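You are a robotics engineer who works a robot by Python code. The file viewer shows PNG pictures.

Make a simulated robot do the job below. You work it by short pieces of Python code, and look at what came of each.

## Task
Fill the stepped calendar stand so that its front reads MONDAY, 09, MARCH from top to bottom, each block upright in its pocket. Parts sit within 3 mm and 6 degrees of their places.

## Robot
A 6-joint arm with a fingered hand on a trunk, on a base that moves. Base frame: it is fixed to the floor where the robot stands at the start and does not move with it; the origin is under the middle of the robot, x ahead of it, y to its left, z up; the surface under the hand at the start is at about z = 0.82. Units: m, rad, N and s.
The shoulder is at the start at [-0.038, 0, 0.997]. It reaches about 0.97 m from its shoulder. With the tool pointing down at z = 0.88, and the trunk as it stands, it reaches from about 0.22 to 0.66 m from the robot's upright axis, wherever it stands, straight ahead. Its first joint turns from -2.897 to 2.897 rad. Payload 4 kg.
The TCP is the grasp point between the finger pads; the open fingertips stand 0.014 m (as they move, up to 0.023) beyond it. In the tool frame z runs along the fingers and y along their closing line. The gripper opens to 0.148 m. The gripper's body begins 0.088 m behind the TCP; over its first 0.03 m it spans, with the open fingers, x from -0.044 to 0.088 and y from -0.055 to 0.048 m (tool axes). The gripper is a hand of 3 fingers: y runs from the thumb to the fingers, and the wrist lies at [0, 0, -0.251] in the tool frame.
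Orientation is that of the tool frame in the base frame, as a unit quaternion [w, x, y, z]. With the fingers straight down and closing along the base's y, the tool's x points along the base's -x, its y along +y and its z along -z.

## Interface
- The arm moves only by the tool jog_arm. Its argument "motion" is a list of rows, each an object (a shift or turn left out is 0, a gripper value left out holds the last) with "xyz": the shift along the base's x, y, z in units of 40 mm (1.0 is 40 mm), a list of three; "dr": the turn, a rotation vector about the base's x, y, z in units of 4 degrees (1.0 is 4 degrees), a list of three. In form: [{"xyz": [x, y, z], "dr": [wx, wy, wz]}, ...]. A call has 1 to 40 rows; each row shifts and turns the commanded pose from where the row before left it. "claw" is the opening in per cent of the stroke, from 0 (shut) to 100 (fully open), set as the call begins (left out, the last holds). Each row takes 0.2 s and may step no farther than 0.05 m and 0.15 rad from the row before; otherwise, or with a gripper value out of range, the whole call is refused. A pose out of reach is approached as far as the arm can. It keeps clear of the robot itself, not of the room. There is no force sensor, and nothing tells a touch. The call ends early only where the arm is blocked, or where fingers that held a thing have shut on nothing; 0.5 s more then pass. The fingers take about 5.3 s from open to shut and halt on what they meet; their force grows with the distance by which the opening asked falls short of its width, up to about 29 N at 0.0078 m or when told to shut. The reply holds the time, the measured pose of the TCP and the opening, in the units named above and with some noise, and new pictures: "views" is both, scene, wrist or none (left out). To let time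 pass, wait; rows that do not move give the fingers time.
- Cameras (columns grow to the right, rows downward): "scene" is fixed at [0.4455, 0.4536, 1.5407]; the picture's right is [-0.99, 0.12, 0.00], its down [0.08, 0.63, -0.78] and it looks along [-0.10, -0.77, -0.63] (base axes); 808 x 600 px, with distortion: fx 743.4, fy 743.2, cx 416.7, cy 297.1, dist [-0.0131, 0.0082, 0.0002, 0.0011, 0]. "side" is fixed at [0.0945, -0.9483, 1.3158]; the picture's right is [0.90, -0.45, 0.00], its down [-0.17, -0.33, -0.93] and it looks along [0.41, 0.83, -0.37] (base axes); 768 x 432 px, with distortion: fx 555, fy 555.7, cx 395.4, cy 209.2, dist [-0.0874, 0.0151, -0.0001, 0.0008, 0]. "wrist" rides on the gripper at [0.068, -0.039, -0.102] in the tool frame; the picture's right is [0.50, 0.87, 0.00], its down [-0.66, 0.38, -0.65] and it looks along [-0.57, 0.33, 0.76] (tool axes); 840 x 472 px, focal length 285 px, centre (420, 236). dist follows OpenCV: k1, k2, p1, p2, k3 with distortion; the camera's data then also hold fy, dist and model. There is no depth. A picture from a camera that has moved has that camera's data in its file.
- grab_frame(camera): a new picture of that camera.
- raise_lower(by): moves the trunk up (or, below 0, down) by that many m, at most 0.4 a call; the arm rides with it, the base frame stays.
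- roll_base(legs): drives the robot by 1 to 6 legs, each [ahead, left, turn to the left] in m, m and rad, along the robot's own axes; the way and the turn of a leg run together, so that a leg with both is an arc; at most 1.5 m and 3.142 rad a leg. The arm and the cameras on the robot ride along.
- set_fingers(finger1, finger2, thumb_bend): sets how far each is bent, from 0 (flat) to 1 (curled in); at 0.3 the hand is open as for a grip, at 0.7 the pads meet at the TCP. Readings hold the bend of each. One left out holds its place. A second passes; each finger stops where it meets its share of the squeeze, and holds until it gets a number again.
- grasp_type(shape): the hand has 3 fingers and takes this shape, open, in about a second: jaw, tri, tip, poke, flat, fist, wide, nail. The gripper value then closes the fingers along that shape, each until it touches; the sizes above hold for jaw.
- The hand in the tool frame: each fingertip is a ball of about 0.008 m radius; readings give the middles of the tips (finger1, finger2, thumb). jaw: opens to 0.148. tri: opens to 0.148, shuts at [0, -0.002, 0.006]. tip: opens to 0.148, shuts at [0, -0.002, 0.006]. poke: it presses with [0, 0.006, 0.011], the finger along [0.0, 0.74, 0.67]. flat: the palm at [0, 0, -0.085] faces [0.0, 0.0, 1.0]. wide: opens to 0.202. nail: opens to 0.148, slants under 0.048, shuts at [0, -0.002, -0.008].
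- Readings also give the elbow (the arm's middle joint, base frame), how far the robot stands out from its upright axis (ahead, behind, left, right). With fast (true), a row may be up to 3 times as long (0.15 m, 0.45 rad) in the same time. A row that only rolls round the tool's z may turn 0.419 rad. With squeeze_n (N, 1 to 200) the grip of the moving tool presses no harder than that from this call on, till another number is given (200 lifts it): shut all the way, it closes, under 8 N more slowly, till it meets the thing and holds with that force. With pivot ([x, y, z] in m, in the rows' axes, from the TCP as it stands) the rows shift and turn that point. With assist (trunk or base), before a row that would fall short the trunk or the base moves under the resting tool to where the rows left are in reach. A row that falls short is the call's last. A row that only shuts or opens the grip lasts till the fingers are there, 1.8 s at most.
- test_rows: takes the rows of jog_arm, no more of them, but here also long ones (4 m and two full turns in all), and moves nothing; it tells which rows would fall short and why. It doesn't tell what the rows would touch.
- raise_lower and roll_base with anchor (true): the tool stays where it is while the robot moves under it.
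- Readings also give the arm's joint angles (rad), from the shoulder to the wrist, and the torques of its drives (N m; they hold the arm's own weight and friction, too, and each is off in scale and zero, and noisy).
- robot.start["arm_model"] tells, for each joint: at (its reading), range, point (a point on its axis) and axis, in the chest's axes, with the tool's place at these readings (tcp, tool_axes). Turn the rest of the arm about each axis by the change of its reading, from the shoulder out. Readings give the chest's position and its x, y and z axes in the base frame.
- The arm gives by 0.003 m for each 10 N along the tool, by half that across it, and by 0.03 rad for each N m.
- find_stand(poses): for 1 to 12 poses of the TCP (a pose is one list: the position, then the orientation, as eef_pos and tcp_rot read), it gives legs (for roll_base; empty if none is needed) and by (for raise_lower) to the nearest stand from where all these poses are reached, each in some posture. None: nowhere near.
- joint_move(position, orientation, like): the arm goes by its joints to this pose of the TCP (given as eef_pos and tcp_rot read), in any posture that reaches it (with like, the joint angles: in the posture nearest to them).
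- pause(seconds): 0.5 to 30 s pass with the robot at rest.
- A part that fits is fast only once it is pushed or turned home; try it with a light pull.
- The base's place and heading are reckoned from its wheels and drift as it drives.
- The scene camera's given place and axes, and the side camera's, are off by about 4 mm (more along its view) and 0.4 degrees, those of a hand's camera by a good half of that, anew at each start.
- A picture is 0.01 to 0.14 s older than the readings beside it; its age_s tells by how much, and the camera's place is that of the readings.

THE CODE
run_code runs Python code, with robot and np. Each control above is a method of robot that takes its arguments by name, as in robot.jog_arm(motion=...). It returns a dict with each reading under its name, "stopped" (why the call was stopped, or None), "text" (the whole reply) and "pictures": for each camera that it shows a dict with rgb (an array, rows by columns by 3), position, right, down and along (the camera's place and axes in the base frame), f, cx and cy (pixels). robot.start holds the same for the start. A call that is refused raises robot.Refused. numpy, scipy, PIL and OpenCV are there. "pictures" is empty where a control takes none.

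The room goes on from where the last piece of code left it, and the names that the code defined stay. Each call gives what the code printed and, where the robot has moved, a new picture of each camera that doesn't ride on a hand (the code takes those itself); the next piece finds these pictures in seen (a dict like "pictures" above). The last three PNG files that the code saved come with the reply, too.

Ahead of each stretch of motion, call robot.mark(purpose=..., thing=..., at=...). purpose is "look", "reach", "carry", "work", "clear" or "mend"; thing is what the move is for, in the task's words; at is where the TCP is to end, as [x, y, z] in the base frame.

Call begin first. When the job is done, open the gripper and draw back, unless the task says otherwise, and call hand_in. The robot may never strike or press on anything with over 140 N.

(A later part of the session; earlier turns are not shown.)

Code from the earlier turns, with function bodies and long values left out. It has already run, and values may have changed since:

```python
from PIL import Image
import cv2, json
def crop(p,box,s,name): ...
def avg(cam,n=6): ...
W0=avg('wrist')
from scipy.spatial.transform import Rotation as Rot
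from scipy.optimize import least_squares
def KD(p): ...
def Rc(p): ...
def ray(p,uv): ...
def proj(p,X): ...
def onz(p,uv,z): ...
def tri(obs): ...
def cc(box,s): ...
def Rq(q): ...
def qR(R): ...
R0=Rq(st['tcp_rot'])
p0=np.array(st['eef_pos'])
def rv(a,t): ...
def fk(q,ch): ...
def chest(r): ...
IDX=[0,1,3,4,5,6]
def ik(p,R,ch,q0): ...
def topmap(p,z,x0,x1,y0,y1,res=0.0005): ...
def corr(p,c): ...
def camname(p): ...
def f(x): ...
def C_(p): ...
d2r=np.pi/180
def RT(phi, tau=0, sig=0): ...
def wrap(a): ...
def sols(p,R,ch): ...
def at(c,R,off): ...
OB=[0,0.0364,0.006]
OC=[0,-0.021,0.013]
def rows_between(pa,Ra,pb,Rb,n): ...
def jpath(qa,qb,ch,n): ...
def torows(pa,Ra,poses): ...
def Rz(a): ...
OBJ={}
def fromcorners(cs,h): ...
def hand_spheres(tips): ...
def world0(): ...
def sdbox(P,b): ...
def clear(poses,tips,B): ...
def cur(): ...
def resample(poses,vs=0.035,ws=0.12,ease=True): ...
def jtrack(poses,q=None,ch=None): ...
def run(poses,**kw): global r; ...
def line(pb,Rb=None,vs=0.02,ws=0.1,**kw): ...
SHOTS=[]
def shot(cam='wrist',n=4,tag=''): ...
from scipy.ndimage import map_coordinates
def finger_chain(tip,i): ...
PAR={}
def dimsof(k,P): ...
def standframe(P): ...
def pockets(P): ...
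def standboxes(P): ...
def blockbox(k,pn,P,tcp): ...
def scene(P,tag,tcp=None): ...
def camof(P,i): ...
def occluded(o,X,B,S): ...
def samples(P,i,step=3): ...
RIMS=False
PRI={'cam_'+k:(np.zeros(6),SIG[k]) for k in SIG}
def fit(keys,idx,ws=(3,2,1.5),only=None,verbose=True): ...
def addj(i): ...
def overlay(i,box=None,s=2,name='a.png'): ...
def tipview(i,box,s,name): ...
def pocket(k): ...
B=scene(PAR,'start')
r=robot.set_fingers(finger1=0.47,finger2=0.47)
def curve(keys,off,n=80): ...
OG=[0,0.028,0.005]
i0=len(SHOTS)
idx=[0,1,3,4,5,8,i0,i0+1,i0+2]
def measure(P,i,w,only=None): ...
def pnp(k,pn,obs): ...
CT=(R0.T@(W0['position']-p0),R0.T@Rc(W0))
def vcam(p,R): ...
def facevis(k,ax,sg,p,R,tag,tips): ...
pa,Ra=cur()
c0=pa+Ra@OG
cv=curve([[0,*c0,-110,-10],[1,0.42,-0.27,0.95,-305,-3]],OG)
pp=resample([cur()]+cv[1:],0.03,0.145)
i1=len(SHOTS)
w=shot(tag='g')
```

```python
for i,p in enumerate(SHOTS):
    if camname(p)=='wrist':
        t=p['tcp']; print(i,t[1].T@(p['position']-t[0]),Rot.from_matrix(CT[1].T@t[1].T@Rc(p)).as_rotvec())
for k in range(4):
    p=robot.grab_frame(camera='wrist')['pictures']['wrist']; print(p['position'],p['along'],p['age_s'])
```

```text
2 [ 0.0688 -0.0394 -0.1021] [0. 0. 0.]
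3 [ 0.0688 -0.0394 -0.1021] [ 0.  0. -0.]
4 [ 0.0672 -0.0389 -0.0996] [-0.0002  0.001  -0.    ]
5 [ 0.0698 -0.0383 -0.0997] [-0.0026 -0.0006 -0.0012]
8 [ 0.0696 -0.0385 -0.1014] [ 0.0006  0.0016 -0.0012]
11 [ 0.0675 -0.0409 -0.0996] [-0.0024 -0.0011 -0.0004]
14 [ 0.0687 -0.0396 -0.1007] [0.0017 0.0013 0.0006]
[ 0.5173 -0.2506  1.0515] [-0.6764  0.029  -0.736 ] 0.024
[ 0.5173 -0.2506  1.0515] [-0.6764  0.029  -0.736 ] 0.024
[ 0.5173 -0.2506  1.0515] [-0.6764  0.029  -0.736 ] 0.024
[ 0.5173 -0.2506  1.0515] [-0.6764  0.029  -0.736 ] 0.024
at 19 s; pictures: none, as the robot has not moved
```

```python
def tcpof(p):
    R=Rc(p)@CT[1].T; return np.array(p['position'])-R@CT[0],R
last=(p0,R0)
for p in SHOTS:
    if camname(p)=='wrist': last=tcpof(p)
    p['tcp']=last
def cur(): return tcpof(robot.grab_frame(camera='wrist')['pictures']['wrist'])
idx=[0,1,3,4,5,8,11,12,13,14,15,16]
GL=['cam_scene','cam_side','cam_wrist','dims','zm','mat','stand','sd']
fit(GL+['h_green']+list(OBJ)+[addj(i) for i in idx if camname(SHOTS[i])=='wrist'],idx,ws=(3,2,1.5,1.5))
print(Rot.from_rotvec(PAR['h_green'][3:]).as_matrix())
overlay(14,None,1.6,'a.png');overlay(16,(320,200,460,300),7,'b.png')
ys=PAR['stand'][2]
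cand={'g place':(pocket('green')+[0,0,.014],RT(ys,-13),OG),'g hover':(pocket('green')+[-.02,0,.07],RT(ys,-13),OG),
'b pick':([0.375,-0.148,0.838],RT(-7,-30),OB),'b pickh':([0.375,-0.148,0.89],RT(-7,-30),OB),'b down':([0.485,-0.325,0.834],RT(-7,60),OB),'b pick2':([0.485,-0.325,0.834],RT(-7,-22),OB),'b place':(pocket('blue')+[0,0,.013],RT(ys,68),OB),
'c pickA':([0.544,-0.098,0.848],RT(160,0,-40),OC),'c placeA':(pocket('cream')+[0,0,.021],RT(82.7,0,50),OC),
'w pick':([0.547,-0.029,0.848],RT(192.5),OC),'w place':(pocket('white')+[0,0,.08],RT(ys),OC),'w placeL':(pocket('white')+[0,0,.03],RT(ys,0,45),OC),'w placeR':(pocket('white')+[0,0,.03],RT(ys,0,-45),OC)}
for b in [(0.12,0),(0.13,-0.02)]:
    ch=chest(r); ch=(ch[0]+[b[0],b[1],0],ch[1]); print(b)
    for k,(c,R,o) in cand.items():
        q,q2,e,d=sols(at(c,R,o),R,ch); q=q if q[5]>0 else q2; print('  %-9s'%k,np.round(q[IDX]/d2r),round(e,4),round(d,3),np.round(R[:,2],2))
```

```text
med px [(0, 743, 0.13), (1, 492, 0.13), (3, 440, 0.13), (4, 404, 0.14), (5, 582, 0.24), (8, 605, 0.36), (11, 473, 0.13), (12, 736, 0.13), (13, 483, 0.13), (14, 395, 0.14), (15, 678, 0.13), (16, 424, 0.13)]
cam_scene [-0.0034 -0.0053  0.0001  0.0014 -0.0025  0.0046]
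cam_side [ 0.0025  0.0017 -0.0042 -0.0027 -0.0004  0.0074]
cam_wrist [-0.0009 -0.0016  0.0007 -0.0013  0.0001  0.0032]
dims [0.0217 0.088  0.11   0.0419]
zm [0.8264]
mat [ 0.4712 -0.1129 -5.8953  0.241   0.2505]
stand [ 0.5369 -0.4326 -7.6757  0.8205]
sd [0.1203 0.0441 0.1084 0.1375 0.0112 0.0352 0.08   0.0035 0.002  0.001 ]
h_green [ 0.0007  0.0291  0.0083  1.3145 -1.4981  1.0525]
green [  0.4135  -0.0466 -57.9181]
pink [ 0.478  -0.0511 -5.6832]
blue [ 0.3763 -0.1479 -7.1085]
yellow [ 0.4455 -0.171  -5.8206]
cream [  0.5455  -0.0982 -20.1369]
white [ 0.5478 -0.0296 12.3041]
orange [ 0.5555 -0.1821 -5.7254]
j3 [ 0.0005 -0.0008 -0.0005 -0.0005  0.0001 -0.0001]
j4 [-0.0002  0.0002  0.0003 -0.0005 -0.0006  0.0003]
j5 [-0.0003  0.0004  0.0004 -0.0005 -0.0003 -0.0011]
j8 [ 0.0007  0.0002 -0.0002  0.0004  0.0011  0.0012]
j11 [-0.0002  0.0007  0.0003  0.0002  0.0001 -0.0002]
j14 [-0.0001 -0.0005 -0.0002 -0.0006  0.0003 -0.    ]
[[-0.0763 -0.9945 -0.0713]
 [-0.2701  0.0894 -0.9587]
 [ 0.9598 -0.0539 -0.2755]]
(0.12, 0)
  g place   [ 40.  60.  29.   0.  93. 147.] 0.0 0.716 [-0.22  0.03 -0.97]
  g hover   [ 42.  53.  34.   0.  95. 145.] 0.0 0.71 [-0.22  0.03 -0.97]
  b pick    [ 21.  23. 108.  -4.  68. 167.] 0.0 0.484 [-0.5   0.06 -0.87]
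  b pickh   [ 22.  17. 107.  -4.  74. 167.] 0.0 0.491 [-0.5   0.06 -0.87]
  b down    [ 57.  22. 132. 119.  57.  25.] 0.0 0.361 [ 0.86 -0.11 -0.5 ]
  b pick2   [ 34.  42.  70.  -4.  79. 154.] 0.0 0.635 [-0.37  0.05 -0.93]
  b place   [ 51.  34.  93. 112.  47.  51.] 0.0 0.55 [ 0.92 -0.12 -0.37]
  c pickA   [ -6.  28.  95. -39.  71.  47.] 0.0 0.545 [-0.22 -0.6  -0.77]
  c placeA  [ 57.  35.  91.  85.  43. -22.] 0.0 0.56 [ 0.76 -0.1  -0.64]
  w pick    [  3.  16. 105.   1.  48. -16.] 0.0 0.499 [ 0.  0. -1.]
  w place   [ 42.  40.  50.   8.  81. 145.] 0.0 0.685 [ 0.  0. -1.]
  w placeL  [  25.   32.   85.  -52.   52. -163.] 0.0 0.583 [-0.09 -0.7  -0.71]
  w placeR  [ 54.  71.  12.  45. 113. 145.] 0.0333 0.773 [ 0.09  0.7  -0.71]
(0.13, -0.02)
  g place   [ 40.  52.  44.   0.  86. 148.] 0.0 0.696 [-0.22  0.03 -0.97]
  g hover   [ 41.  46.  47.   0.  89. 146.] 0.0 0.69 [-0.22  0.03 -0.97]
  b pick    [ 19.  21. 112.  -3.  66. 169.] 0.0 0.468 [-0.5   0.06 -0.87]
  b pickh   [ 20.  15. 110.  -3.  73. 168.] 0.0 0.475 [-0.5   0.06 -0.87]
  b down    [ 56.  21. 136. 121.  58.  22.] 0.0 0.338 [ 0.86 -0.11 -0.5 ]
  b pick2   [ 33.  38.  76.  -4.  76. 155.] 0.0 0.616 [-0.37  0.05 -0.93]
  b place   [ 51.  31.  98. 114.  48.  47.] 0.0 0.528 [ 0.92 -0.12 -0.37]
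  c pickA   [ -8.  27.  96. -38.  72.  50.] 0.0 0.537 [-0.22 -0.6  -0.77]
  c placeA  [ 57.  33.  96.  88.  42. -26.] 0.0 0.538 [ 0.76 -0.1  -0.64]
  w pick    [  1.  14. 107.   0.  47. -13.] 0.0 0.489 [ 0.  0. -1.]
  w place   [ 42.  36.  59.   8.  77. 145.] 0.0 0.665 [ 0.  0. -1.]
  w placeL  [  23.   29.   89.  -53.   52. -160.] 0.0 0.566 [-0.09 -0.7  -0.71]
  w placeR  [ 53.  71.  12.  45. 116. 145.] 0.0186 0.751 [ 0.09  0.7  -0.71]
at 19 s; pictures: a.png, b.png
```

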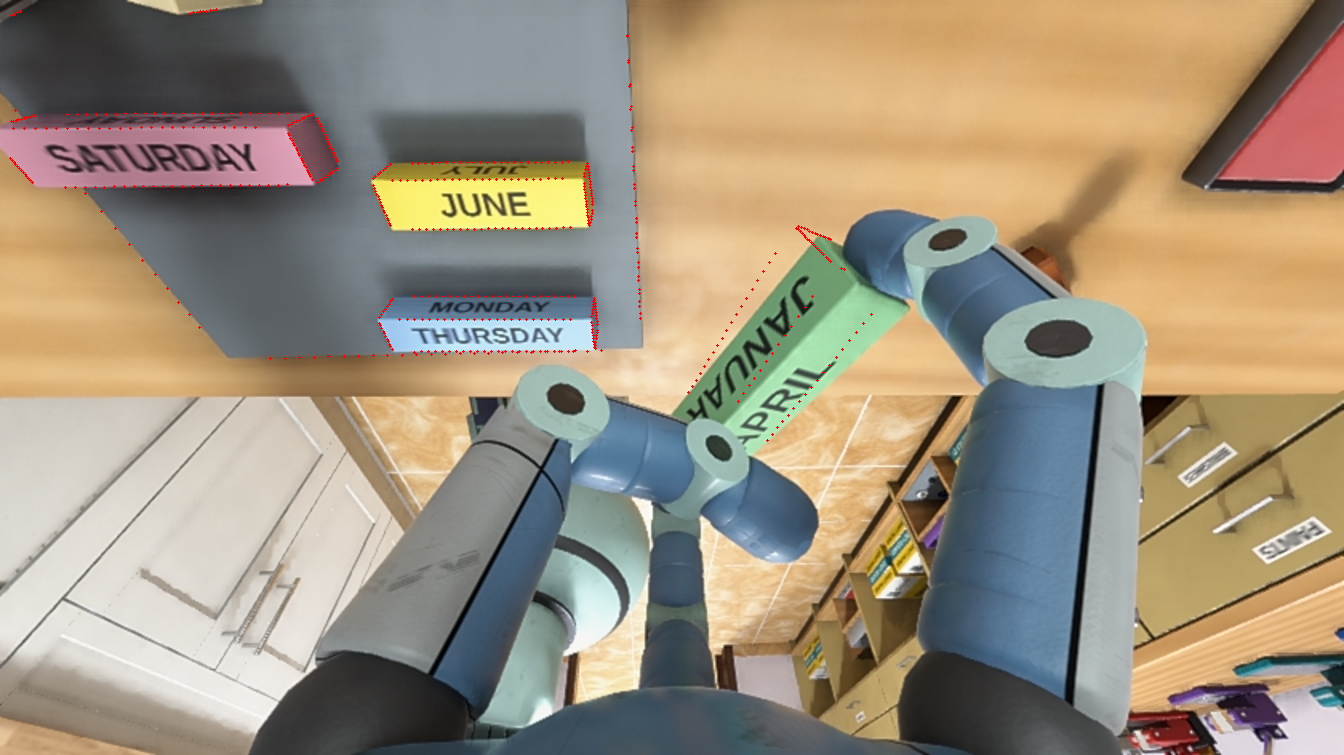

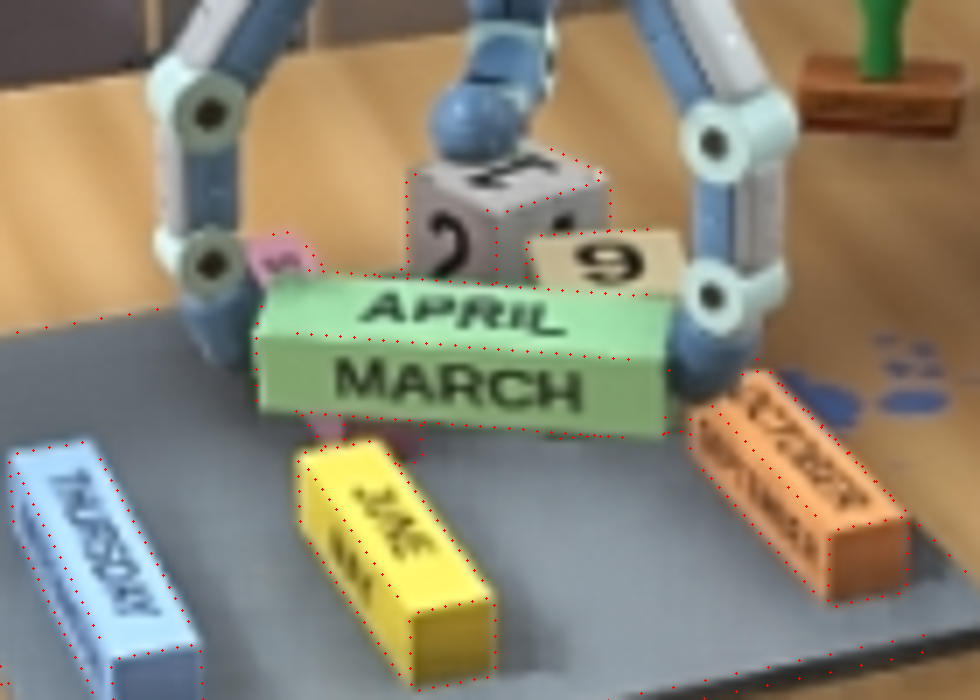

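```python
PAR['h_green']=np.array([0.0005,0.029,0.0078,1.3711,-1.3669,1.1029]); PRI['h_green']=(PAR['h_green'].copy(),np.r_[[.003]*3,[.01]*3])
pnp('green','h_green',[(i0,np.array(u)/2.4) for u in[(1231,351),(1291,420),(1363,460)]])
fit(['h_green'],[11,14],ws=(2,1.5),only=lambda k:k=='green')
fit(['h_green'],[11,12,13,14,15,16],ws=(1.5,1.5),only=lambda k:k=='green')
print(Rot.from_rotvec(PAR['h_green'][3:]).as_matrix())
pa,Ra=cur(); print(clear([(pa+[x,0,0],Ra) for x in np.linspace(0,.16,9)],r['fingertips'],B))
r=robot.roll_base(legs=[[0.145,0,0]]); print(r['text'])
for p in SHOTS: p['old']=True
i2=len(SHOTS); w=shot(tag='g');s_=shot('scene',tag='g');d_=shot('side',tag='g')
overlay(i2,None,1.6,'a.png');overlay(i2+1,(160,200,340,360),6,'b.png')
```

```text
h_green [ 0.0003  0.032   0.0096  1.4023 -1.3853  1.1185] [-0.2 -0.3 -0.7 -0.2  0.8  0.5 -0.1  1.   0.6  1.  -0.6  0.5]
med px [(11, 52, 0.13), (14, 55, 0.11)]
h_green [ 0.0005  0.0319  0.0085  1.3737 -1.3657  1.1038]
med px [(11, 52, 0.42), (12, 75, 0.41), (13, 38, 0.51), (14, 53, 0.39), (15, 36, 0.16), (16, 60, 0.24)]
h_green [ 0.001   0.0312  0.0072  1.3772 -1.3786  1.0901]
[[-0.0004 -1.     -0.0007]
 [-0.2298  0.0008 -0.9732]
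 [ 0.9732 -0.0002 -0.2298]]
{}
clock: 20.5
eef_pos: [0.58, -0.2451, 0.9529]
tcp_rot: [0.026, 0.953, -0.301, -0.01]
width: 0.0555
shape: fingers
bend: [0.44, 0.44, 1.0]
fingertips: [[0.0489, 0.0291, 0.0064], [-0.0492, 0.0283, 0.0055], [-0.0005, 0.0269, -0.0433]]
joint angles: [0.501, 0.304, 0.0, 1.52, 0.045, 1.155, 1.672]
joint torques: [1.48, -17.18, -0.14, -7.68, -0.07, -0.04, -0.01]
elbow: [0.3025, -0.0701, 1.3118]
trunk travel left (down, up): [-0.146, 0.17]
robot x, y, heading: [0.143, 0.0005, 0.002]
stands out: [0.548, 0.316, 0.362, 0.322]
chest position: [0.0775, -0.0006, 1.004]
chest axes: [[0.9804, 0.0018, -0.1971], [-0.0018, 1.0, 0.0], [0.1971, 0.0004, 0.9804]]
at 20 s; pictures: scene, side, a.png, b.png
```

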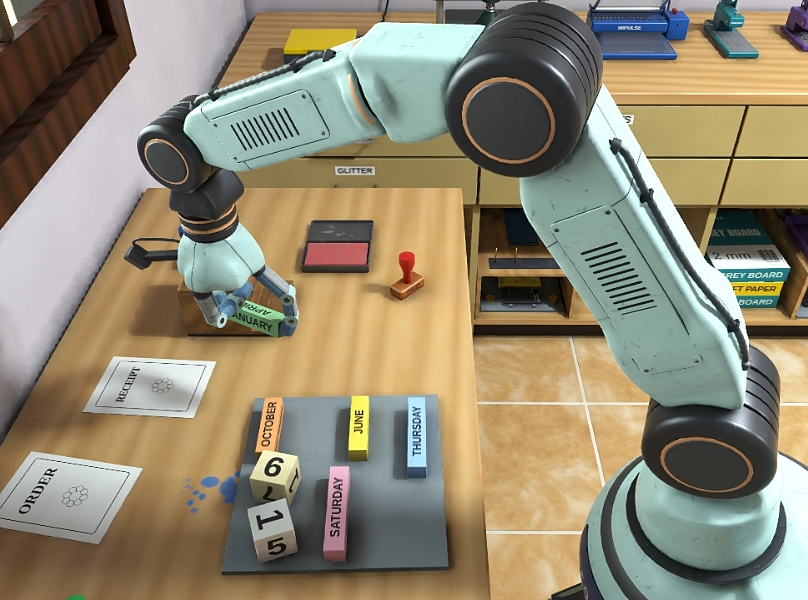

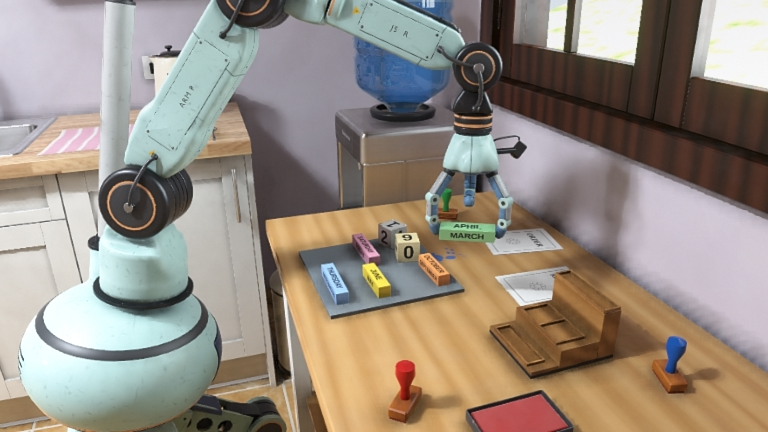

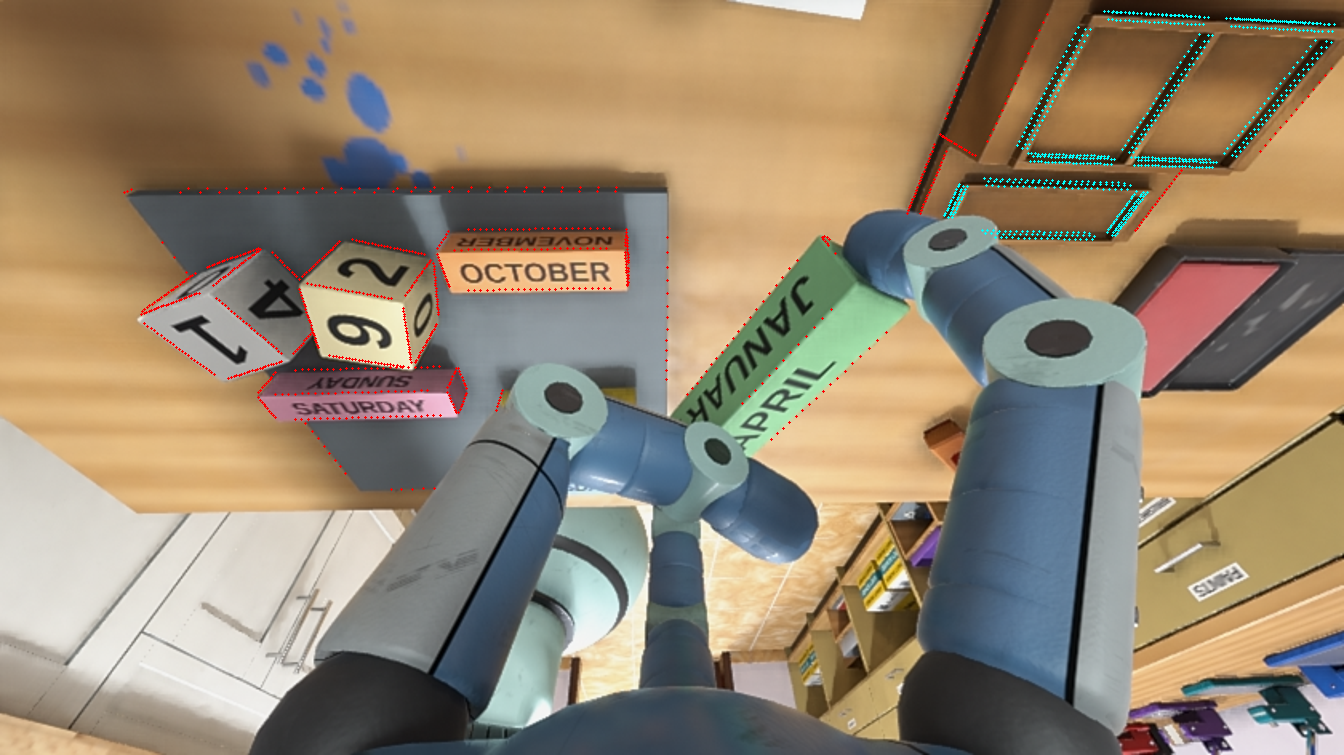

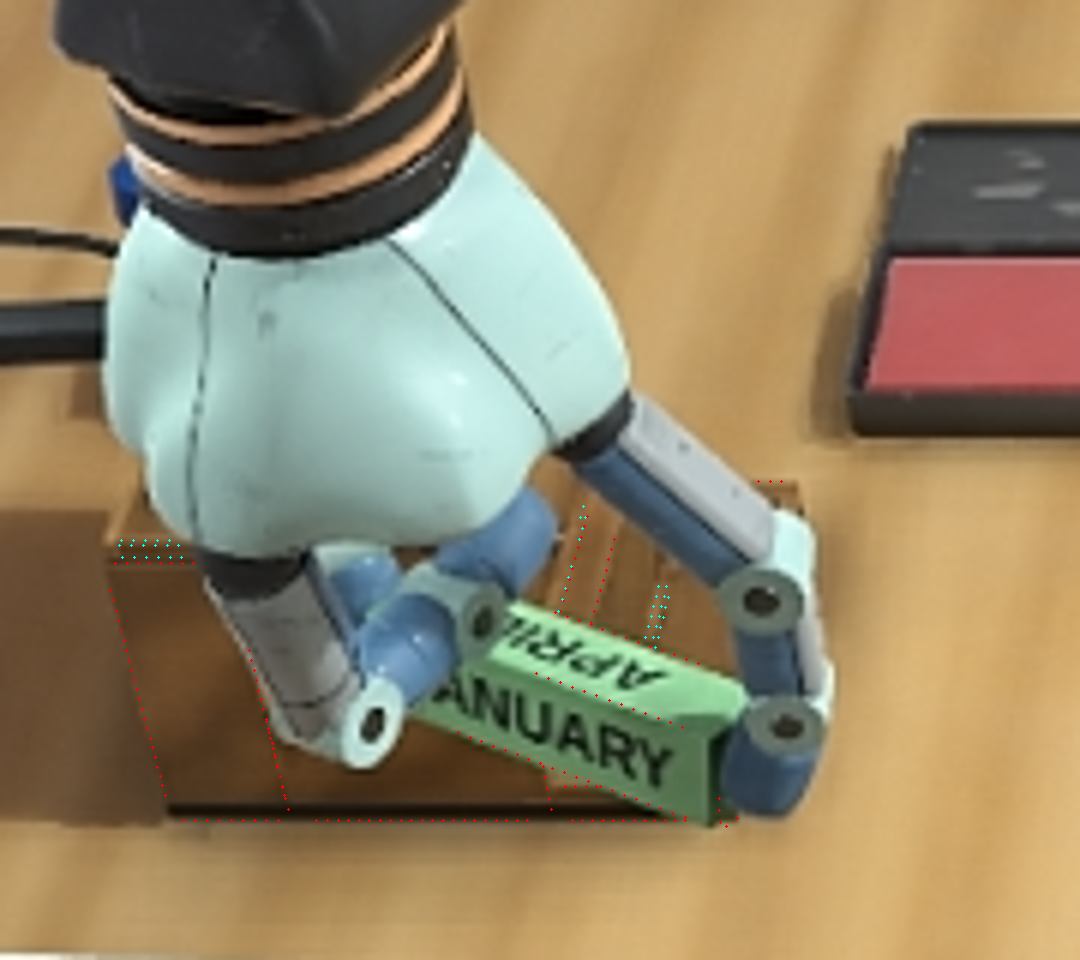

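```python
PAR['odo']=np.zeros(6);PRI['odo']=(np.zeros(6),np.array([.004,.004,.0005,.001,.001,.005]))
idx=[0,1,3,4,5,11,12,13,14,15,16,17,18,19]
fit(GL+['odo','h_green']+list(OBJ)+[addj(i) for i in idx if camname(SHOTS[i])=='wrist'],idx,ws=(2,1.5,1.5))
def rect(i,o,ex,ez,wx,wz,res):
    c,_=camof(PAR,i); a,b=np.meshgrid(np.arange(-wx,wx,res)+res/2,np.arange(wz,-wz,-res)-res/2)
    uv=(proj(c,o+a.reshape(-1,1)*ex+b.reshape(-1,1)*ez)-0.5).astype(np.float32)
    return cv2.remap(SHOTS[i]['rgb'],uv[:,0].reshape(a.shape),uv[:,1].reshape(a.shape),cv2.INTER_CUBIC)
b=scene(PAR,'start')['white']
Image.fromarray(rect(17,b[0]+b[1][:,0]*.021,b[1][:,1],b[1][:,2],.026,.026,.0001)).save('a.png')
crop(SHOTS[17],(80,140,280,250),6,'b.png')
overlay(17,(560,0,840,170),5,'c.png')
```

```text
med px [(0, 745, 0.13), (1, 485, 0.13), (3, 434, 0.13), (4, 410, 0.13), (5, 581, 0.25), (11, 512, 0.14), (12, 727, 0.13), (13, 487, 0.13), (14, 437, 0.15), (15, 687, 0.13), (16, 423, 0.13), (17, 682, 0.17), (18, 610, 0.13), (19, 507, 0.13)]
cam_scene [-0.0025 -0.0048 -0.0003  0.0021 -0.0019  0.0049]
cam_side [ 0.0002  0.0022 -0.0049 -0.0025  0.0005  0.0065]
cam_wrist [-0.0007 -0.0014  0.0004 -0.0005 -0.0002  0.0033]
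dims [0.0217 0.0881 0.11   0.0419]
zm [0.8263]
mat [ 0.47   -0.1129 -5.9423  0.2412  0.2507]
stand [ 0.5352 -0.4326 -7.7022  0.8207]
sd [0.1204 0.0443 0.1085 0.1377 0.0111 0.0352 0.08   0.0035 0.002  0.001 ]
odo [-0.0014  0.     -0.0001  0.0004 -0.0002  0.    ]
h_green [ 0.001   0.0313  0.0072  1.3855 -1.3813  1.0918]
green [  0.4123  -0.0465 -57.998 ]
pink [ 0.4767 -0.051  -5.7415]
blue [ 0.3748 -0.1479 -7.097 ]
yellow [ 0.4441 -0.171  -5.8199]
cream [  0.5441  -0.0981 -20.216 ]
white [ 0.5466 -0.0295 12.2979]
orange [ 0.5542 -0.1821 -5.7675]
j3 [ 0.0007 -0.0008 -0.0005 -0.0004 -0.0003  0.    ]
j4 [-0.      0.0001  0.0002 -0.0004 -0.0007  0.0003]
j5 [ 0.      0.0004  0.0003 -0.0009 -0.0002 -0.0007]
j11 [ 0.      0.0007  0.0002 -0.0002 -0.0005 -0.0002]
j14 [-0.0003 -0.0004 -0.0003 -0.001   0.0006 -0.    ]
j17 [-0.0001 -0.     -0.0004 -0.0005 -0.0001  0.0001]
at 20 s; pictures: a.png, b.png, c.png
```

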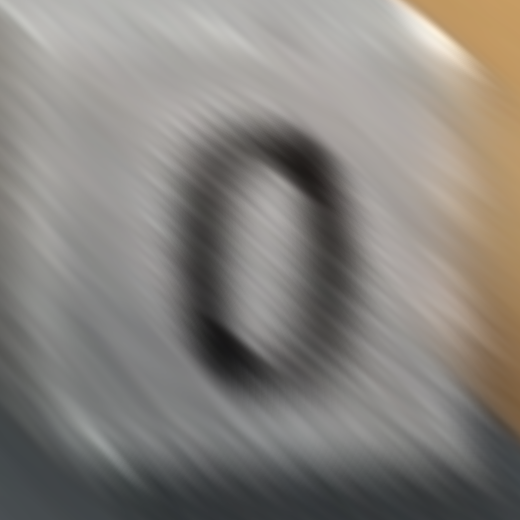

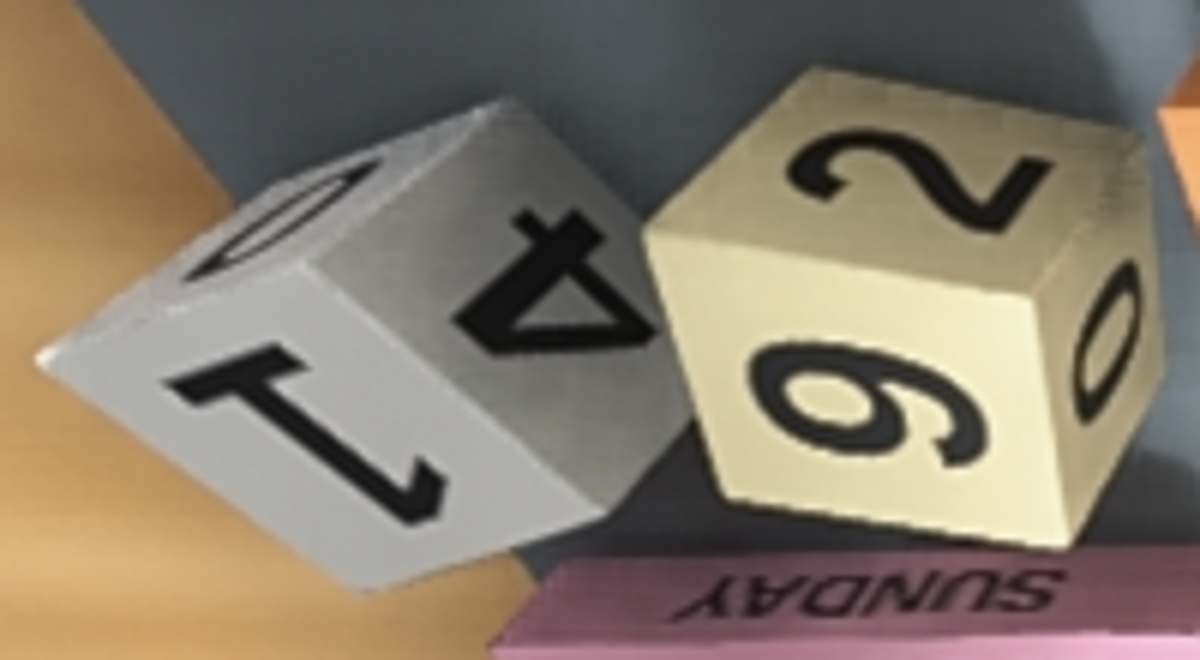

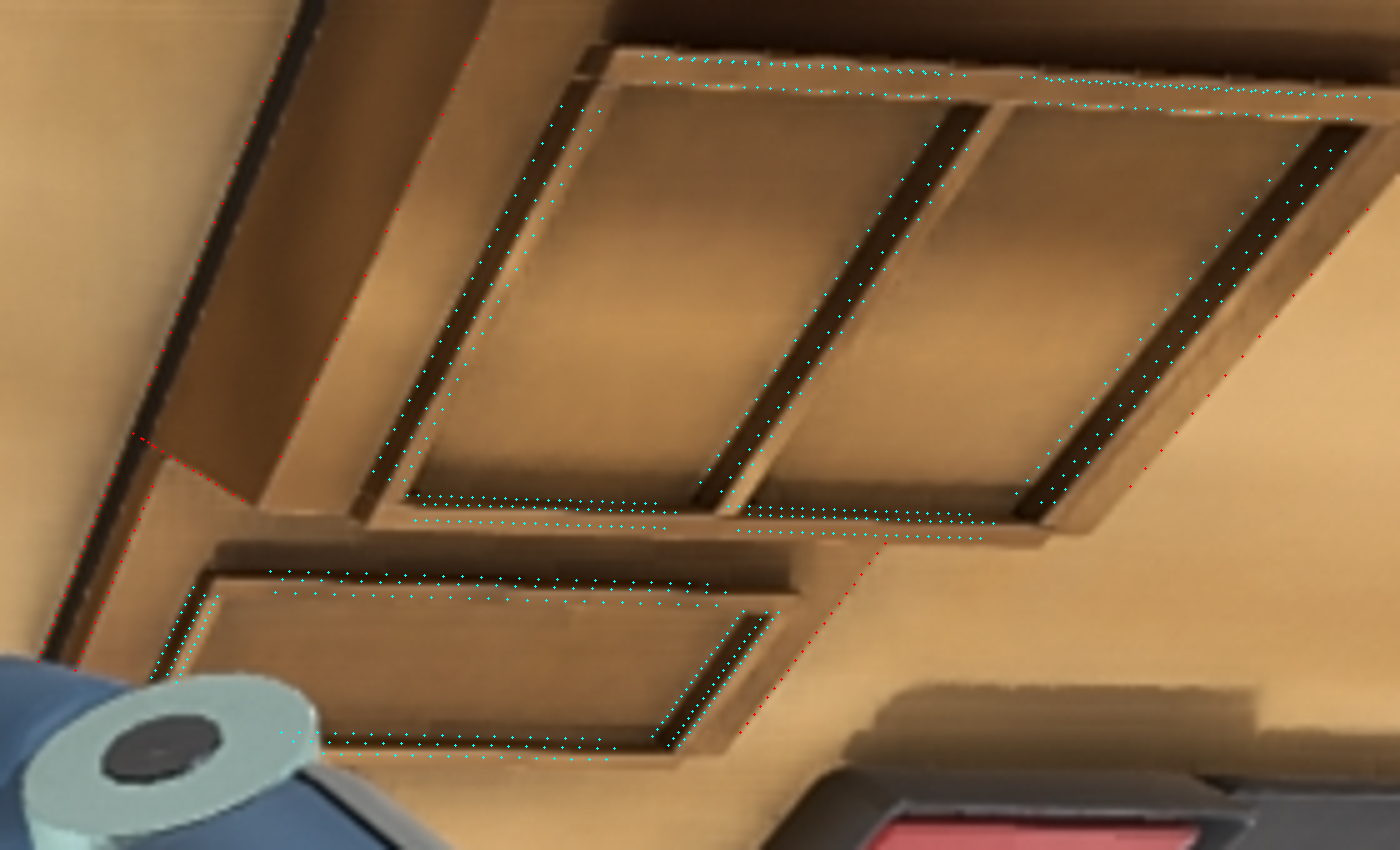

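```python
PAR['sd'][7:]=[.004,.003,.0015]; PAR['pk']=np.array([.0148,.068,.1225,.0238])
def held_to(pn,c,Rb):
    v=PAR[pn]; R=Rb@Rot.from_rotvec(v[3:]).as_matrix().T; return np.array(c)-R@v[:3],R
ys=PAR['stand'][2]; B=scene(PAR,'start'); B.pop('green')
pf,Rf=held_to('h_green',pocket('green')+[0,0,.011],Rz(ys)@rv([0,1,0],np.pi/2))
print(Rot.from_matrix(Rf@RT(ys,-13).T).as_rotvec()/d2r)
pa,Ra=cur(); c0=pa+Ra@OG; c1=pf+Rf@OG
cv=curve([[0,*c0,-305,-3],[1,0.545,-0.37,0.925,-345,-8],[2,*(c1+[0,0,0.03]),ys-360,-13]],OG)
pp=resample([cur()]+cv[1:],0.022,0.11); print(len(pp),jtrack(pp)[::2],clear(pp,r['fingertips'],B))
t=robot.test_rows(motion=torows(*cur(),pp+[(pf,Rf)])); print(t['text'])
if t['text'].startswith('every'):
    run(pp)
    i3=len(SHOTS); w=shot(tag='g');s_=shot('scene',tag='g');d_=shot('side',tag='g')
    for p in SHOTS[i3:]: p['tcp']=tcpof(w)
    overlay(i3,None,1.8,'a.png');overlay(i3+1,(160,200,340,360),6,'b.png');overlay(i3+2,(470,250,640,400),7,'c.png')
```

```text
[0.034  0.6419 0.2888]
12 [[ 30.  18.  87.   3.  66.  98.   0.]
 [ 32.  21.  83.   2.  68. 108.   0.]
 [ 35.  26.  77.   1.  71. 117.   0.]
 [ 38.  31.  70.   1.  75. 127.   0.]
 [ 40.  39.  59.   0.  81. 136.   0.]
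 [ 42.  49.  45.   0.  88. 144.   0.]] {'s2': (23.7, 11, 35), 's3': (17.7, 11, 40), 'rgreenL': (30.0, 11, 35), 'rgreenR': (29.3, 11, 17), 'rwhiteF': (20.4, 11, 35), 'rwhiteL': (20.1, 11, 35), 'rcreamF': (20.7, 11, 17), 'rcreamR': (20.6, 11, 17), 'rblueF': (14.7, 11, 40)}
every row is in reach
fingertips at the last pose, as now bent (base frame): [[0.548, -0.482, 0.845], [0.561, -0.385, 0.844], [0.569, -0.435, 0.892]]
stopped None pos [ 0.5814 -0.437   0.8732] err mm [-0.5  0.9  0.5] deg [ 0.14 -0.05  0.02] q [ 42.  53.  39.   0.  90. 146.] tips [[0.0489, 0.0291, 0.0064], [-0.0492, 0.0283, 0.0055], [-0.0005, 0.0269, -0.0433]] [0.44, 0.44, 1.0]
at 23 s; pictures: scene, side, a.png, b.png, c.png
```

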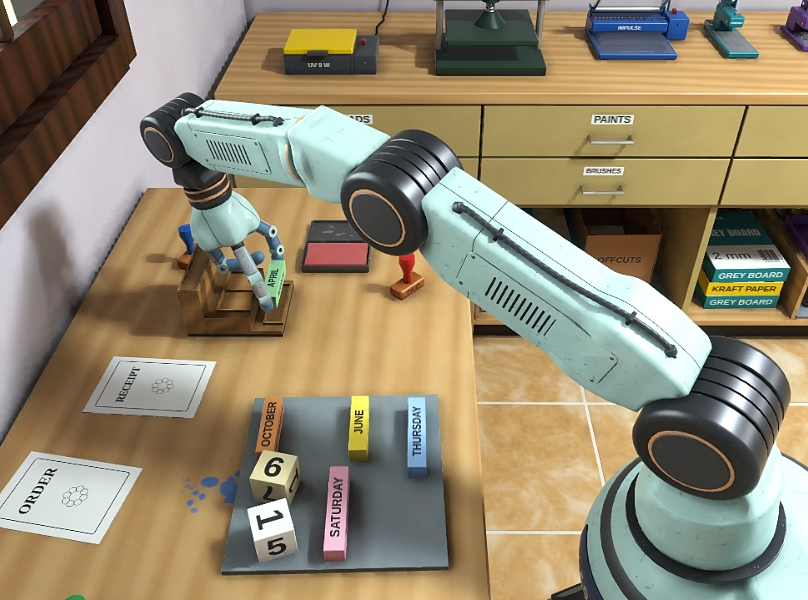

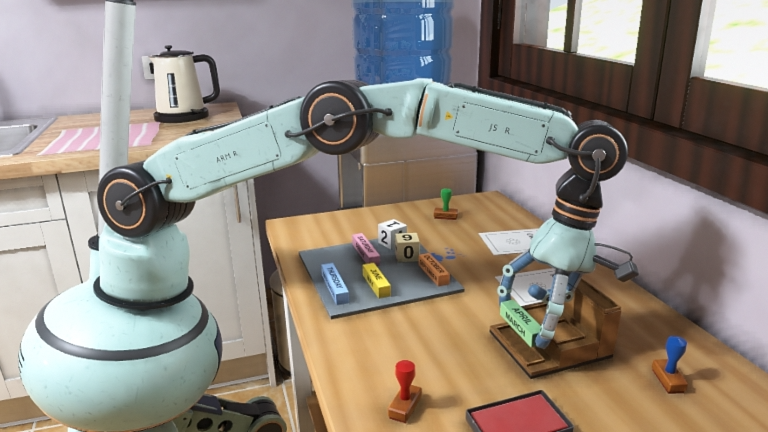

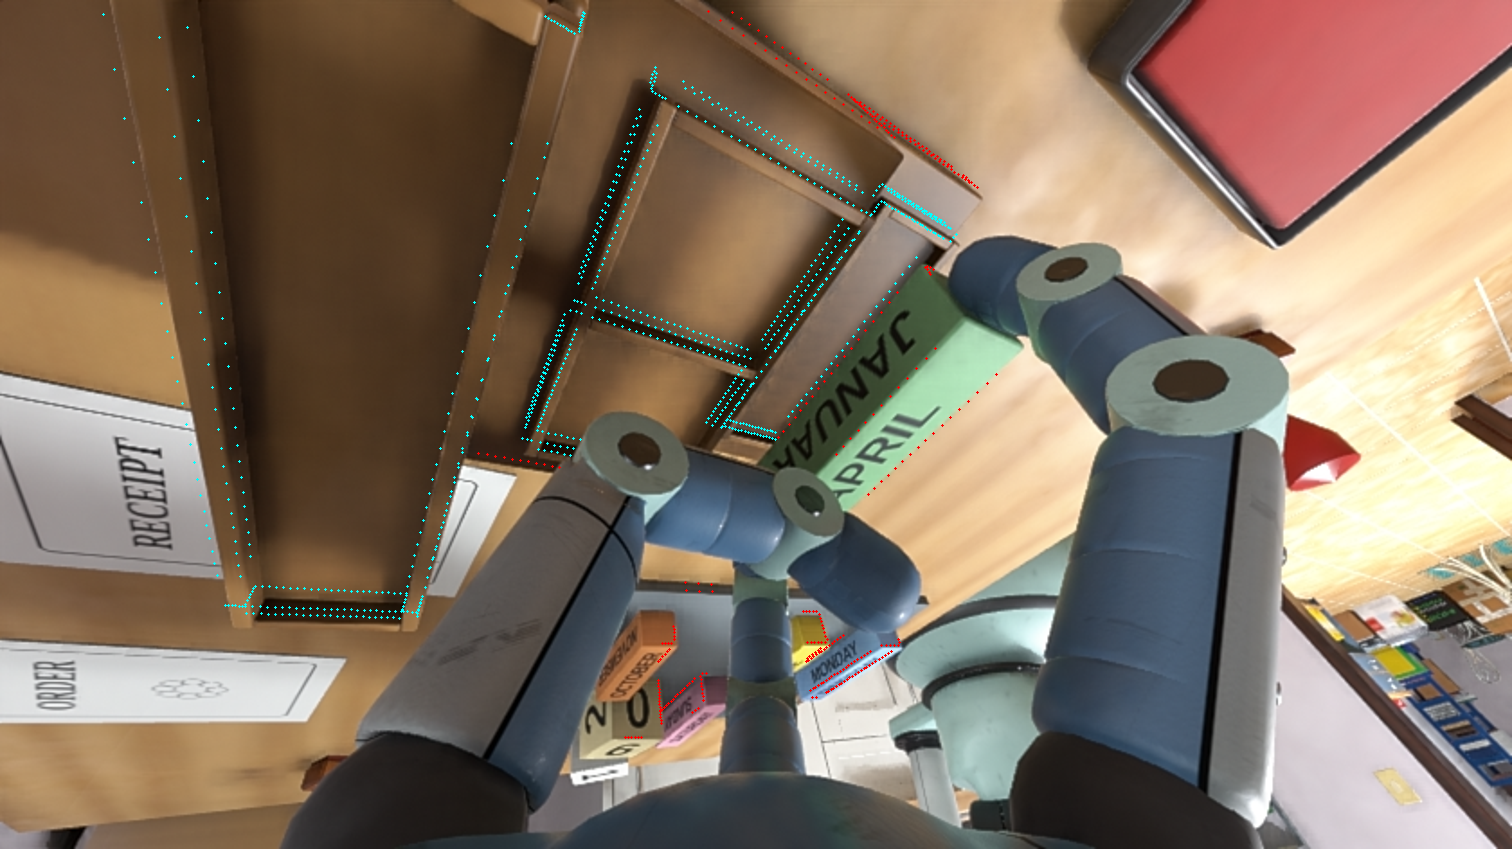

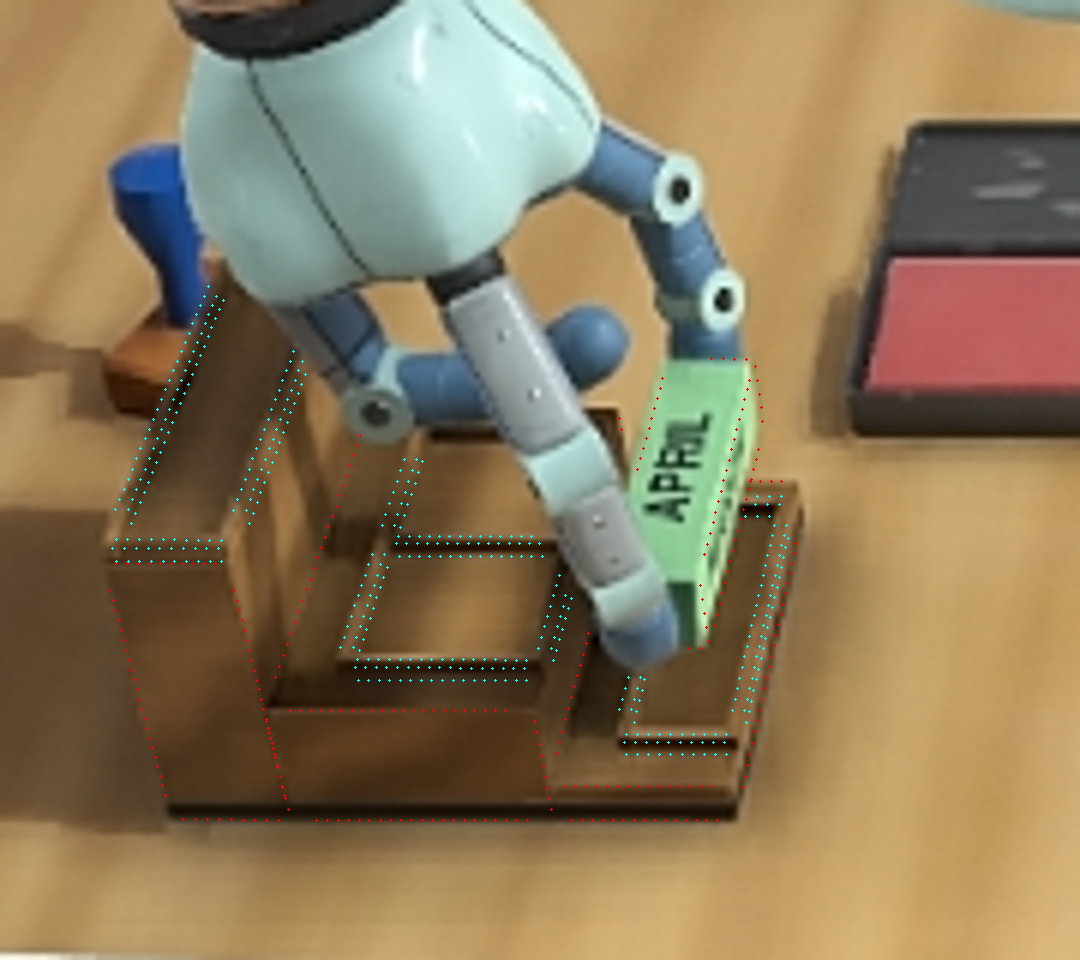

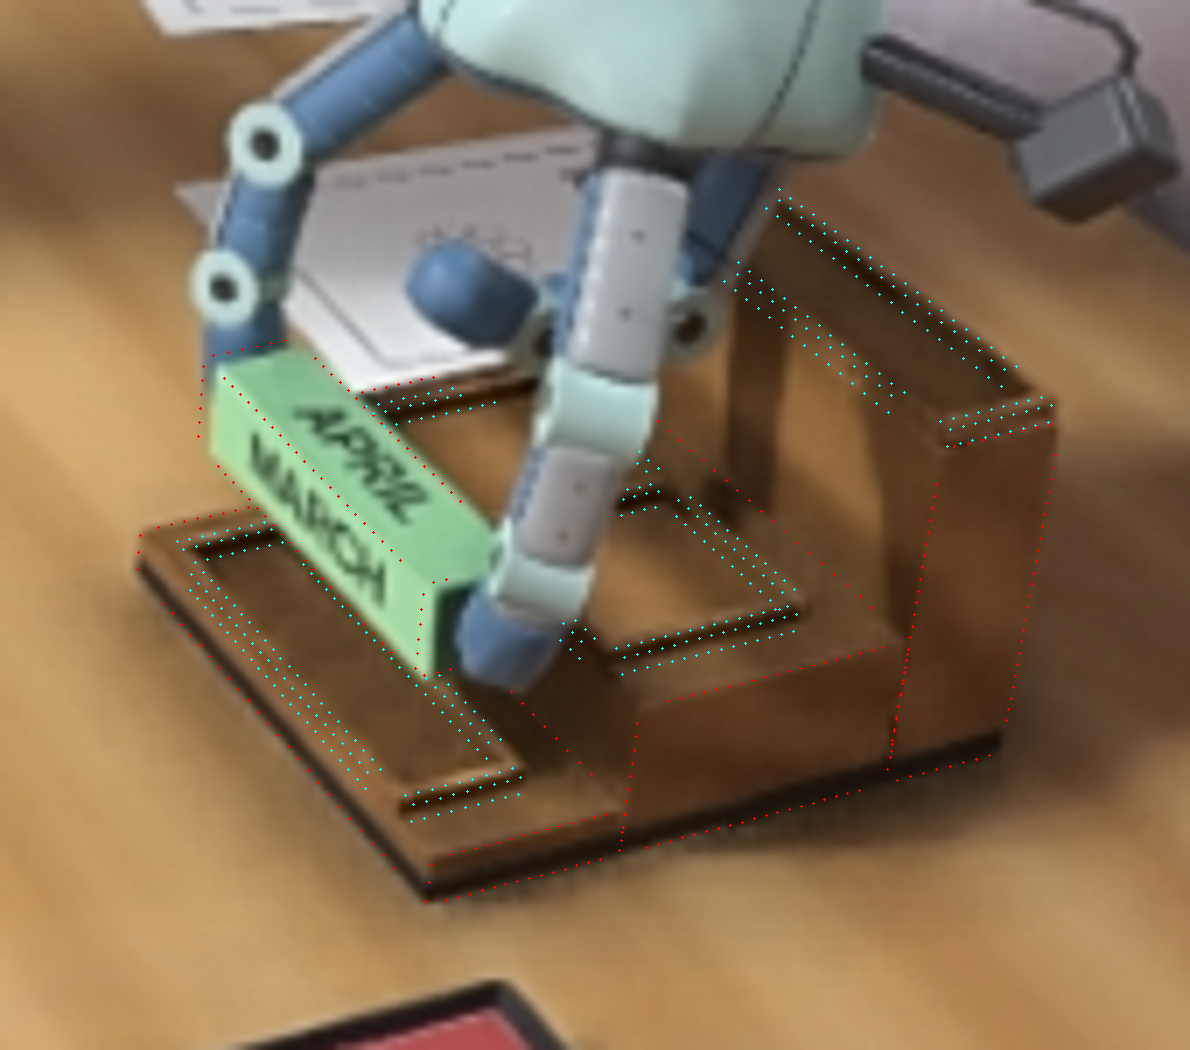

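```python
def gcrop(p,box,s,name,gam=0.65):
    crop((255*(p['rgb']/255.)**gam).astype(np.uint8),box,s,name)
gcrop(SHOTS[20],(280,30,570,280),5,'a.png'); gcrop(SHOTS[20],(100,290,260,370),7,'b.png'); gcrop(SHOTS[11],(0,205,200,390),6,'c.png')
```

```text
at 23 s; pictures: a.png, b.png, c.png
```

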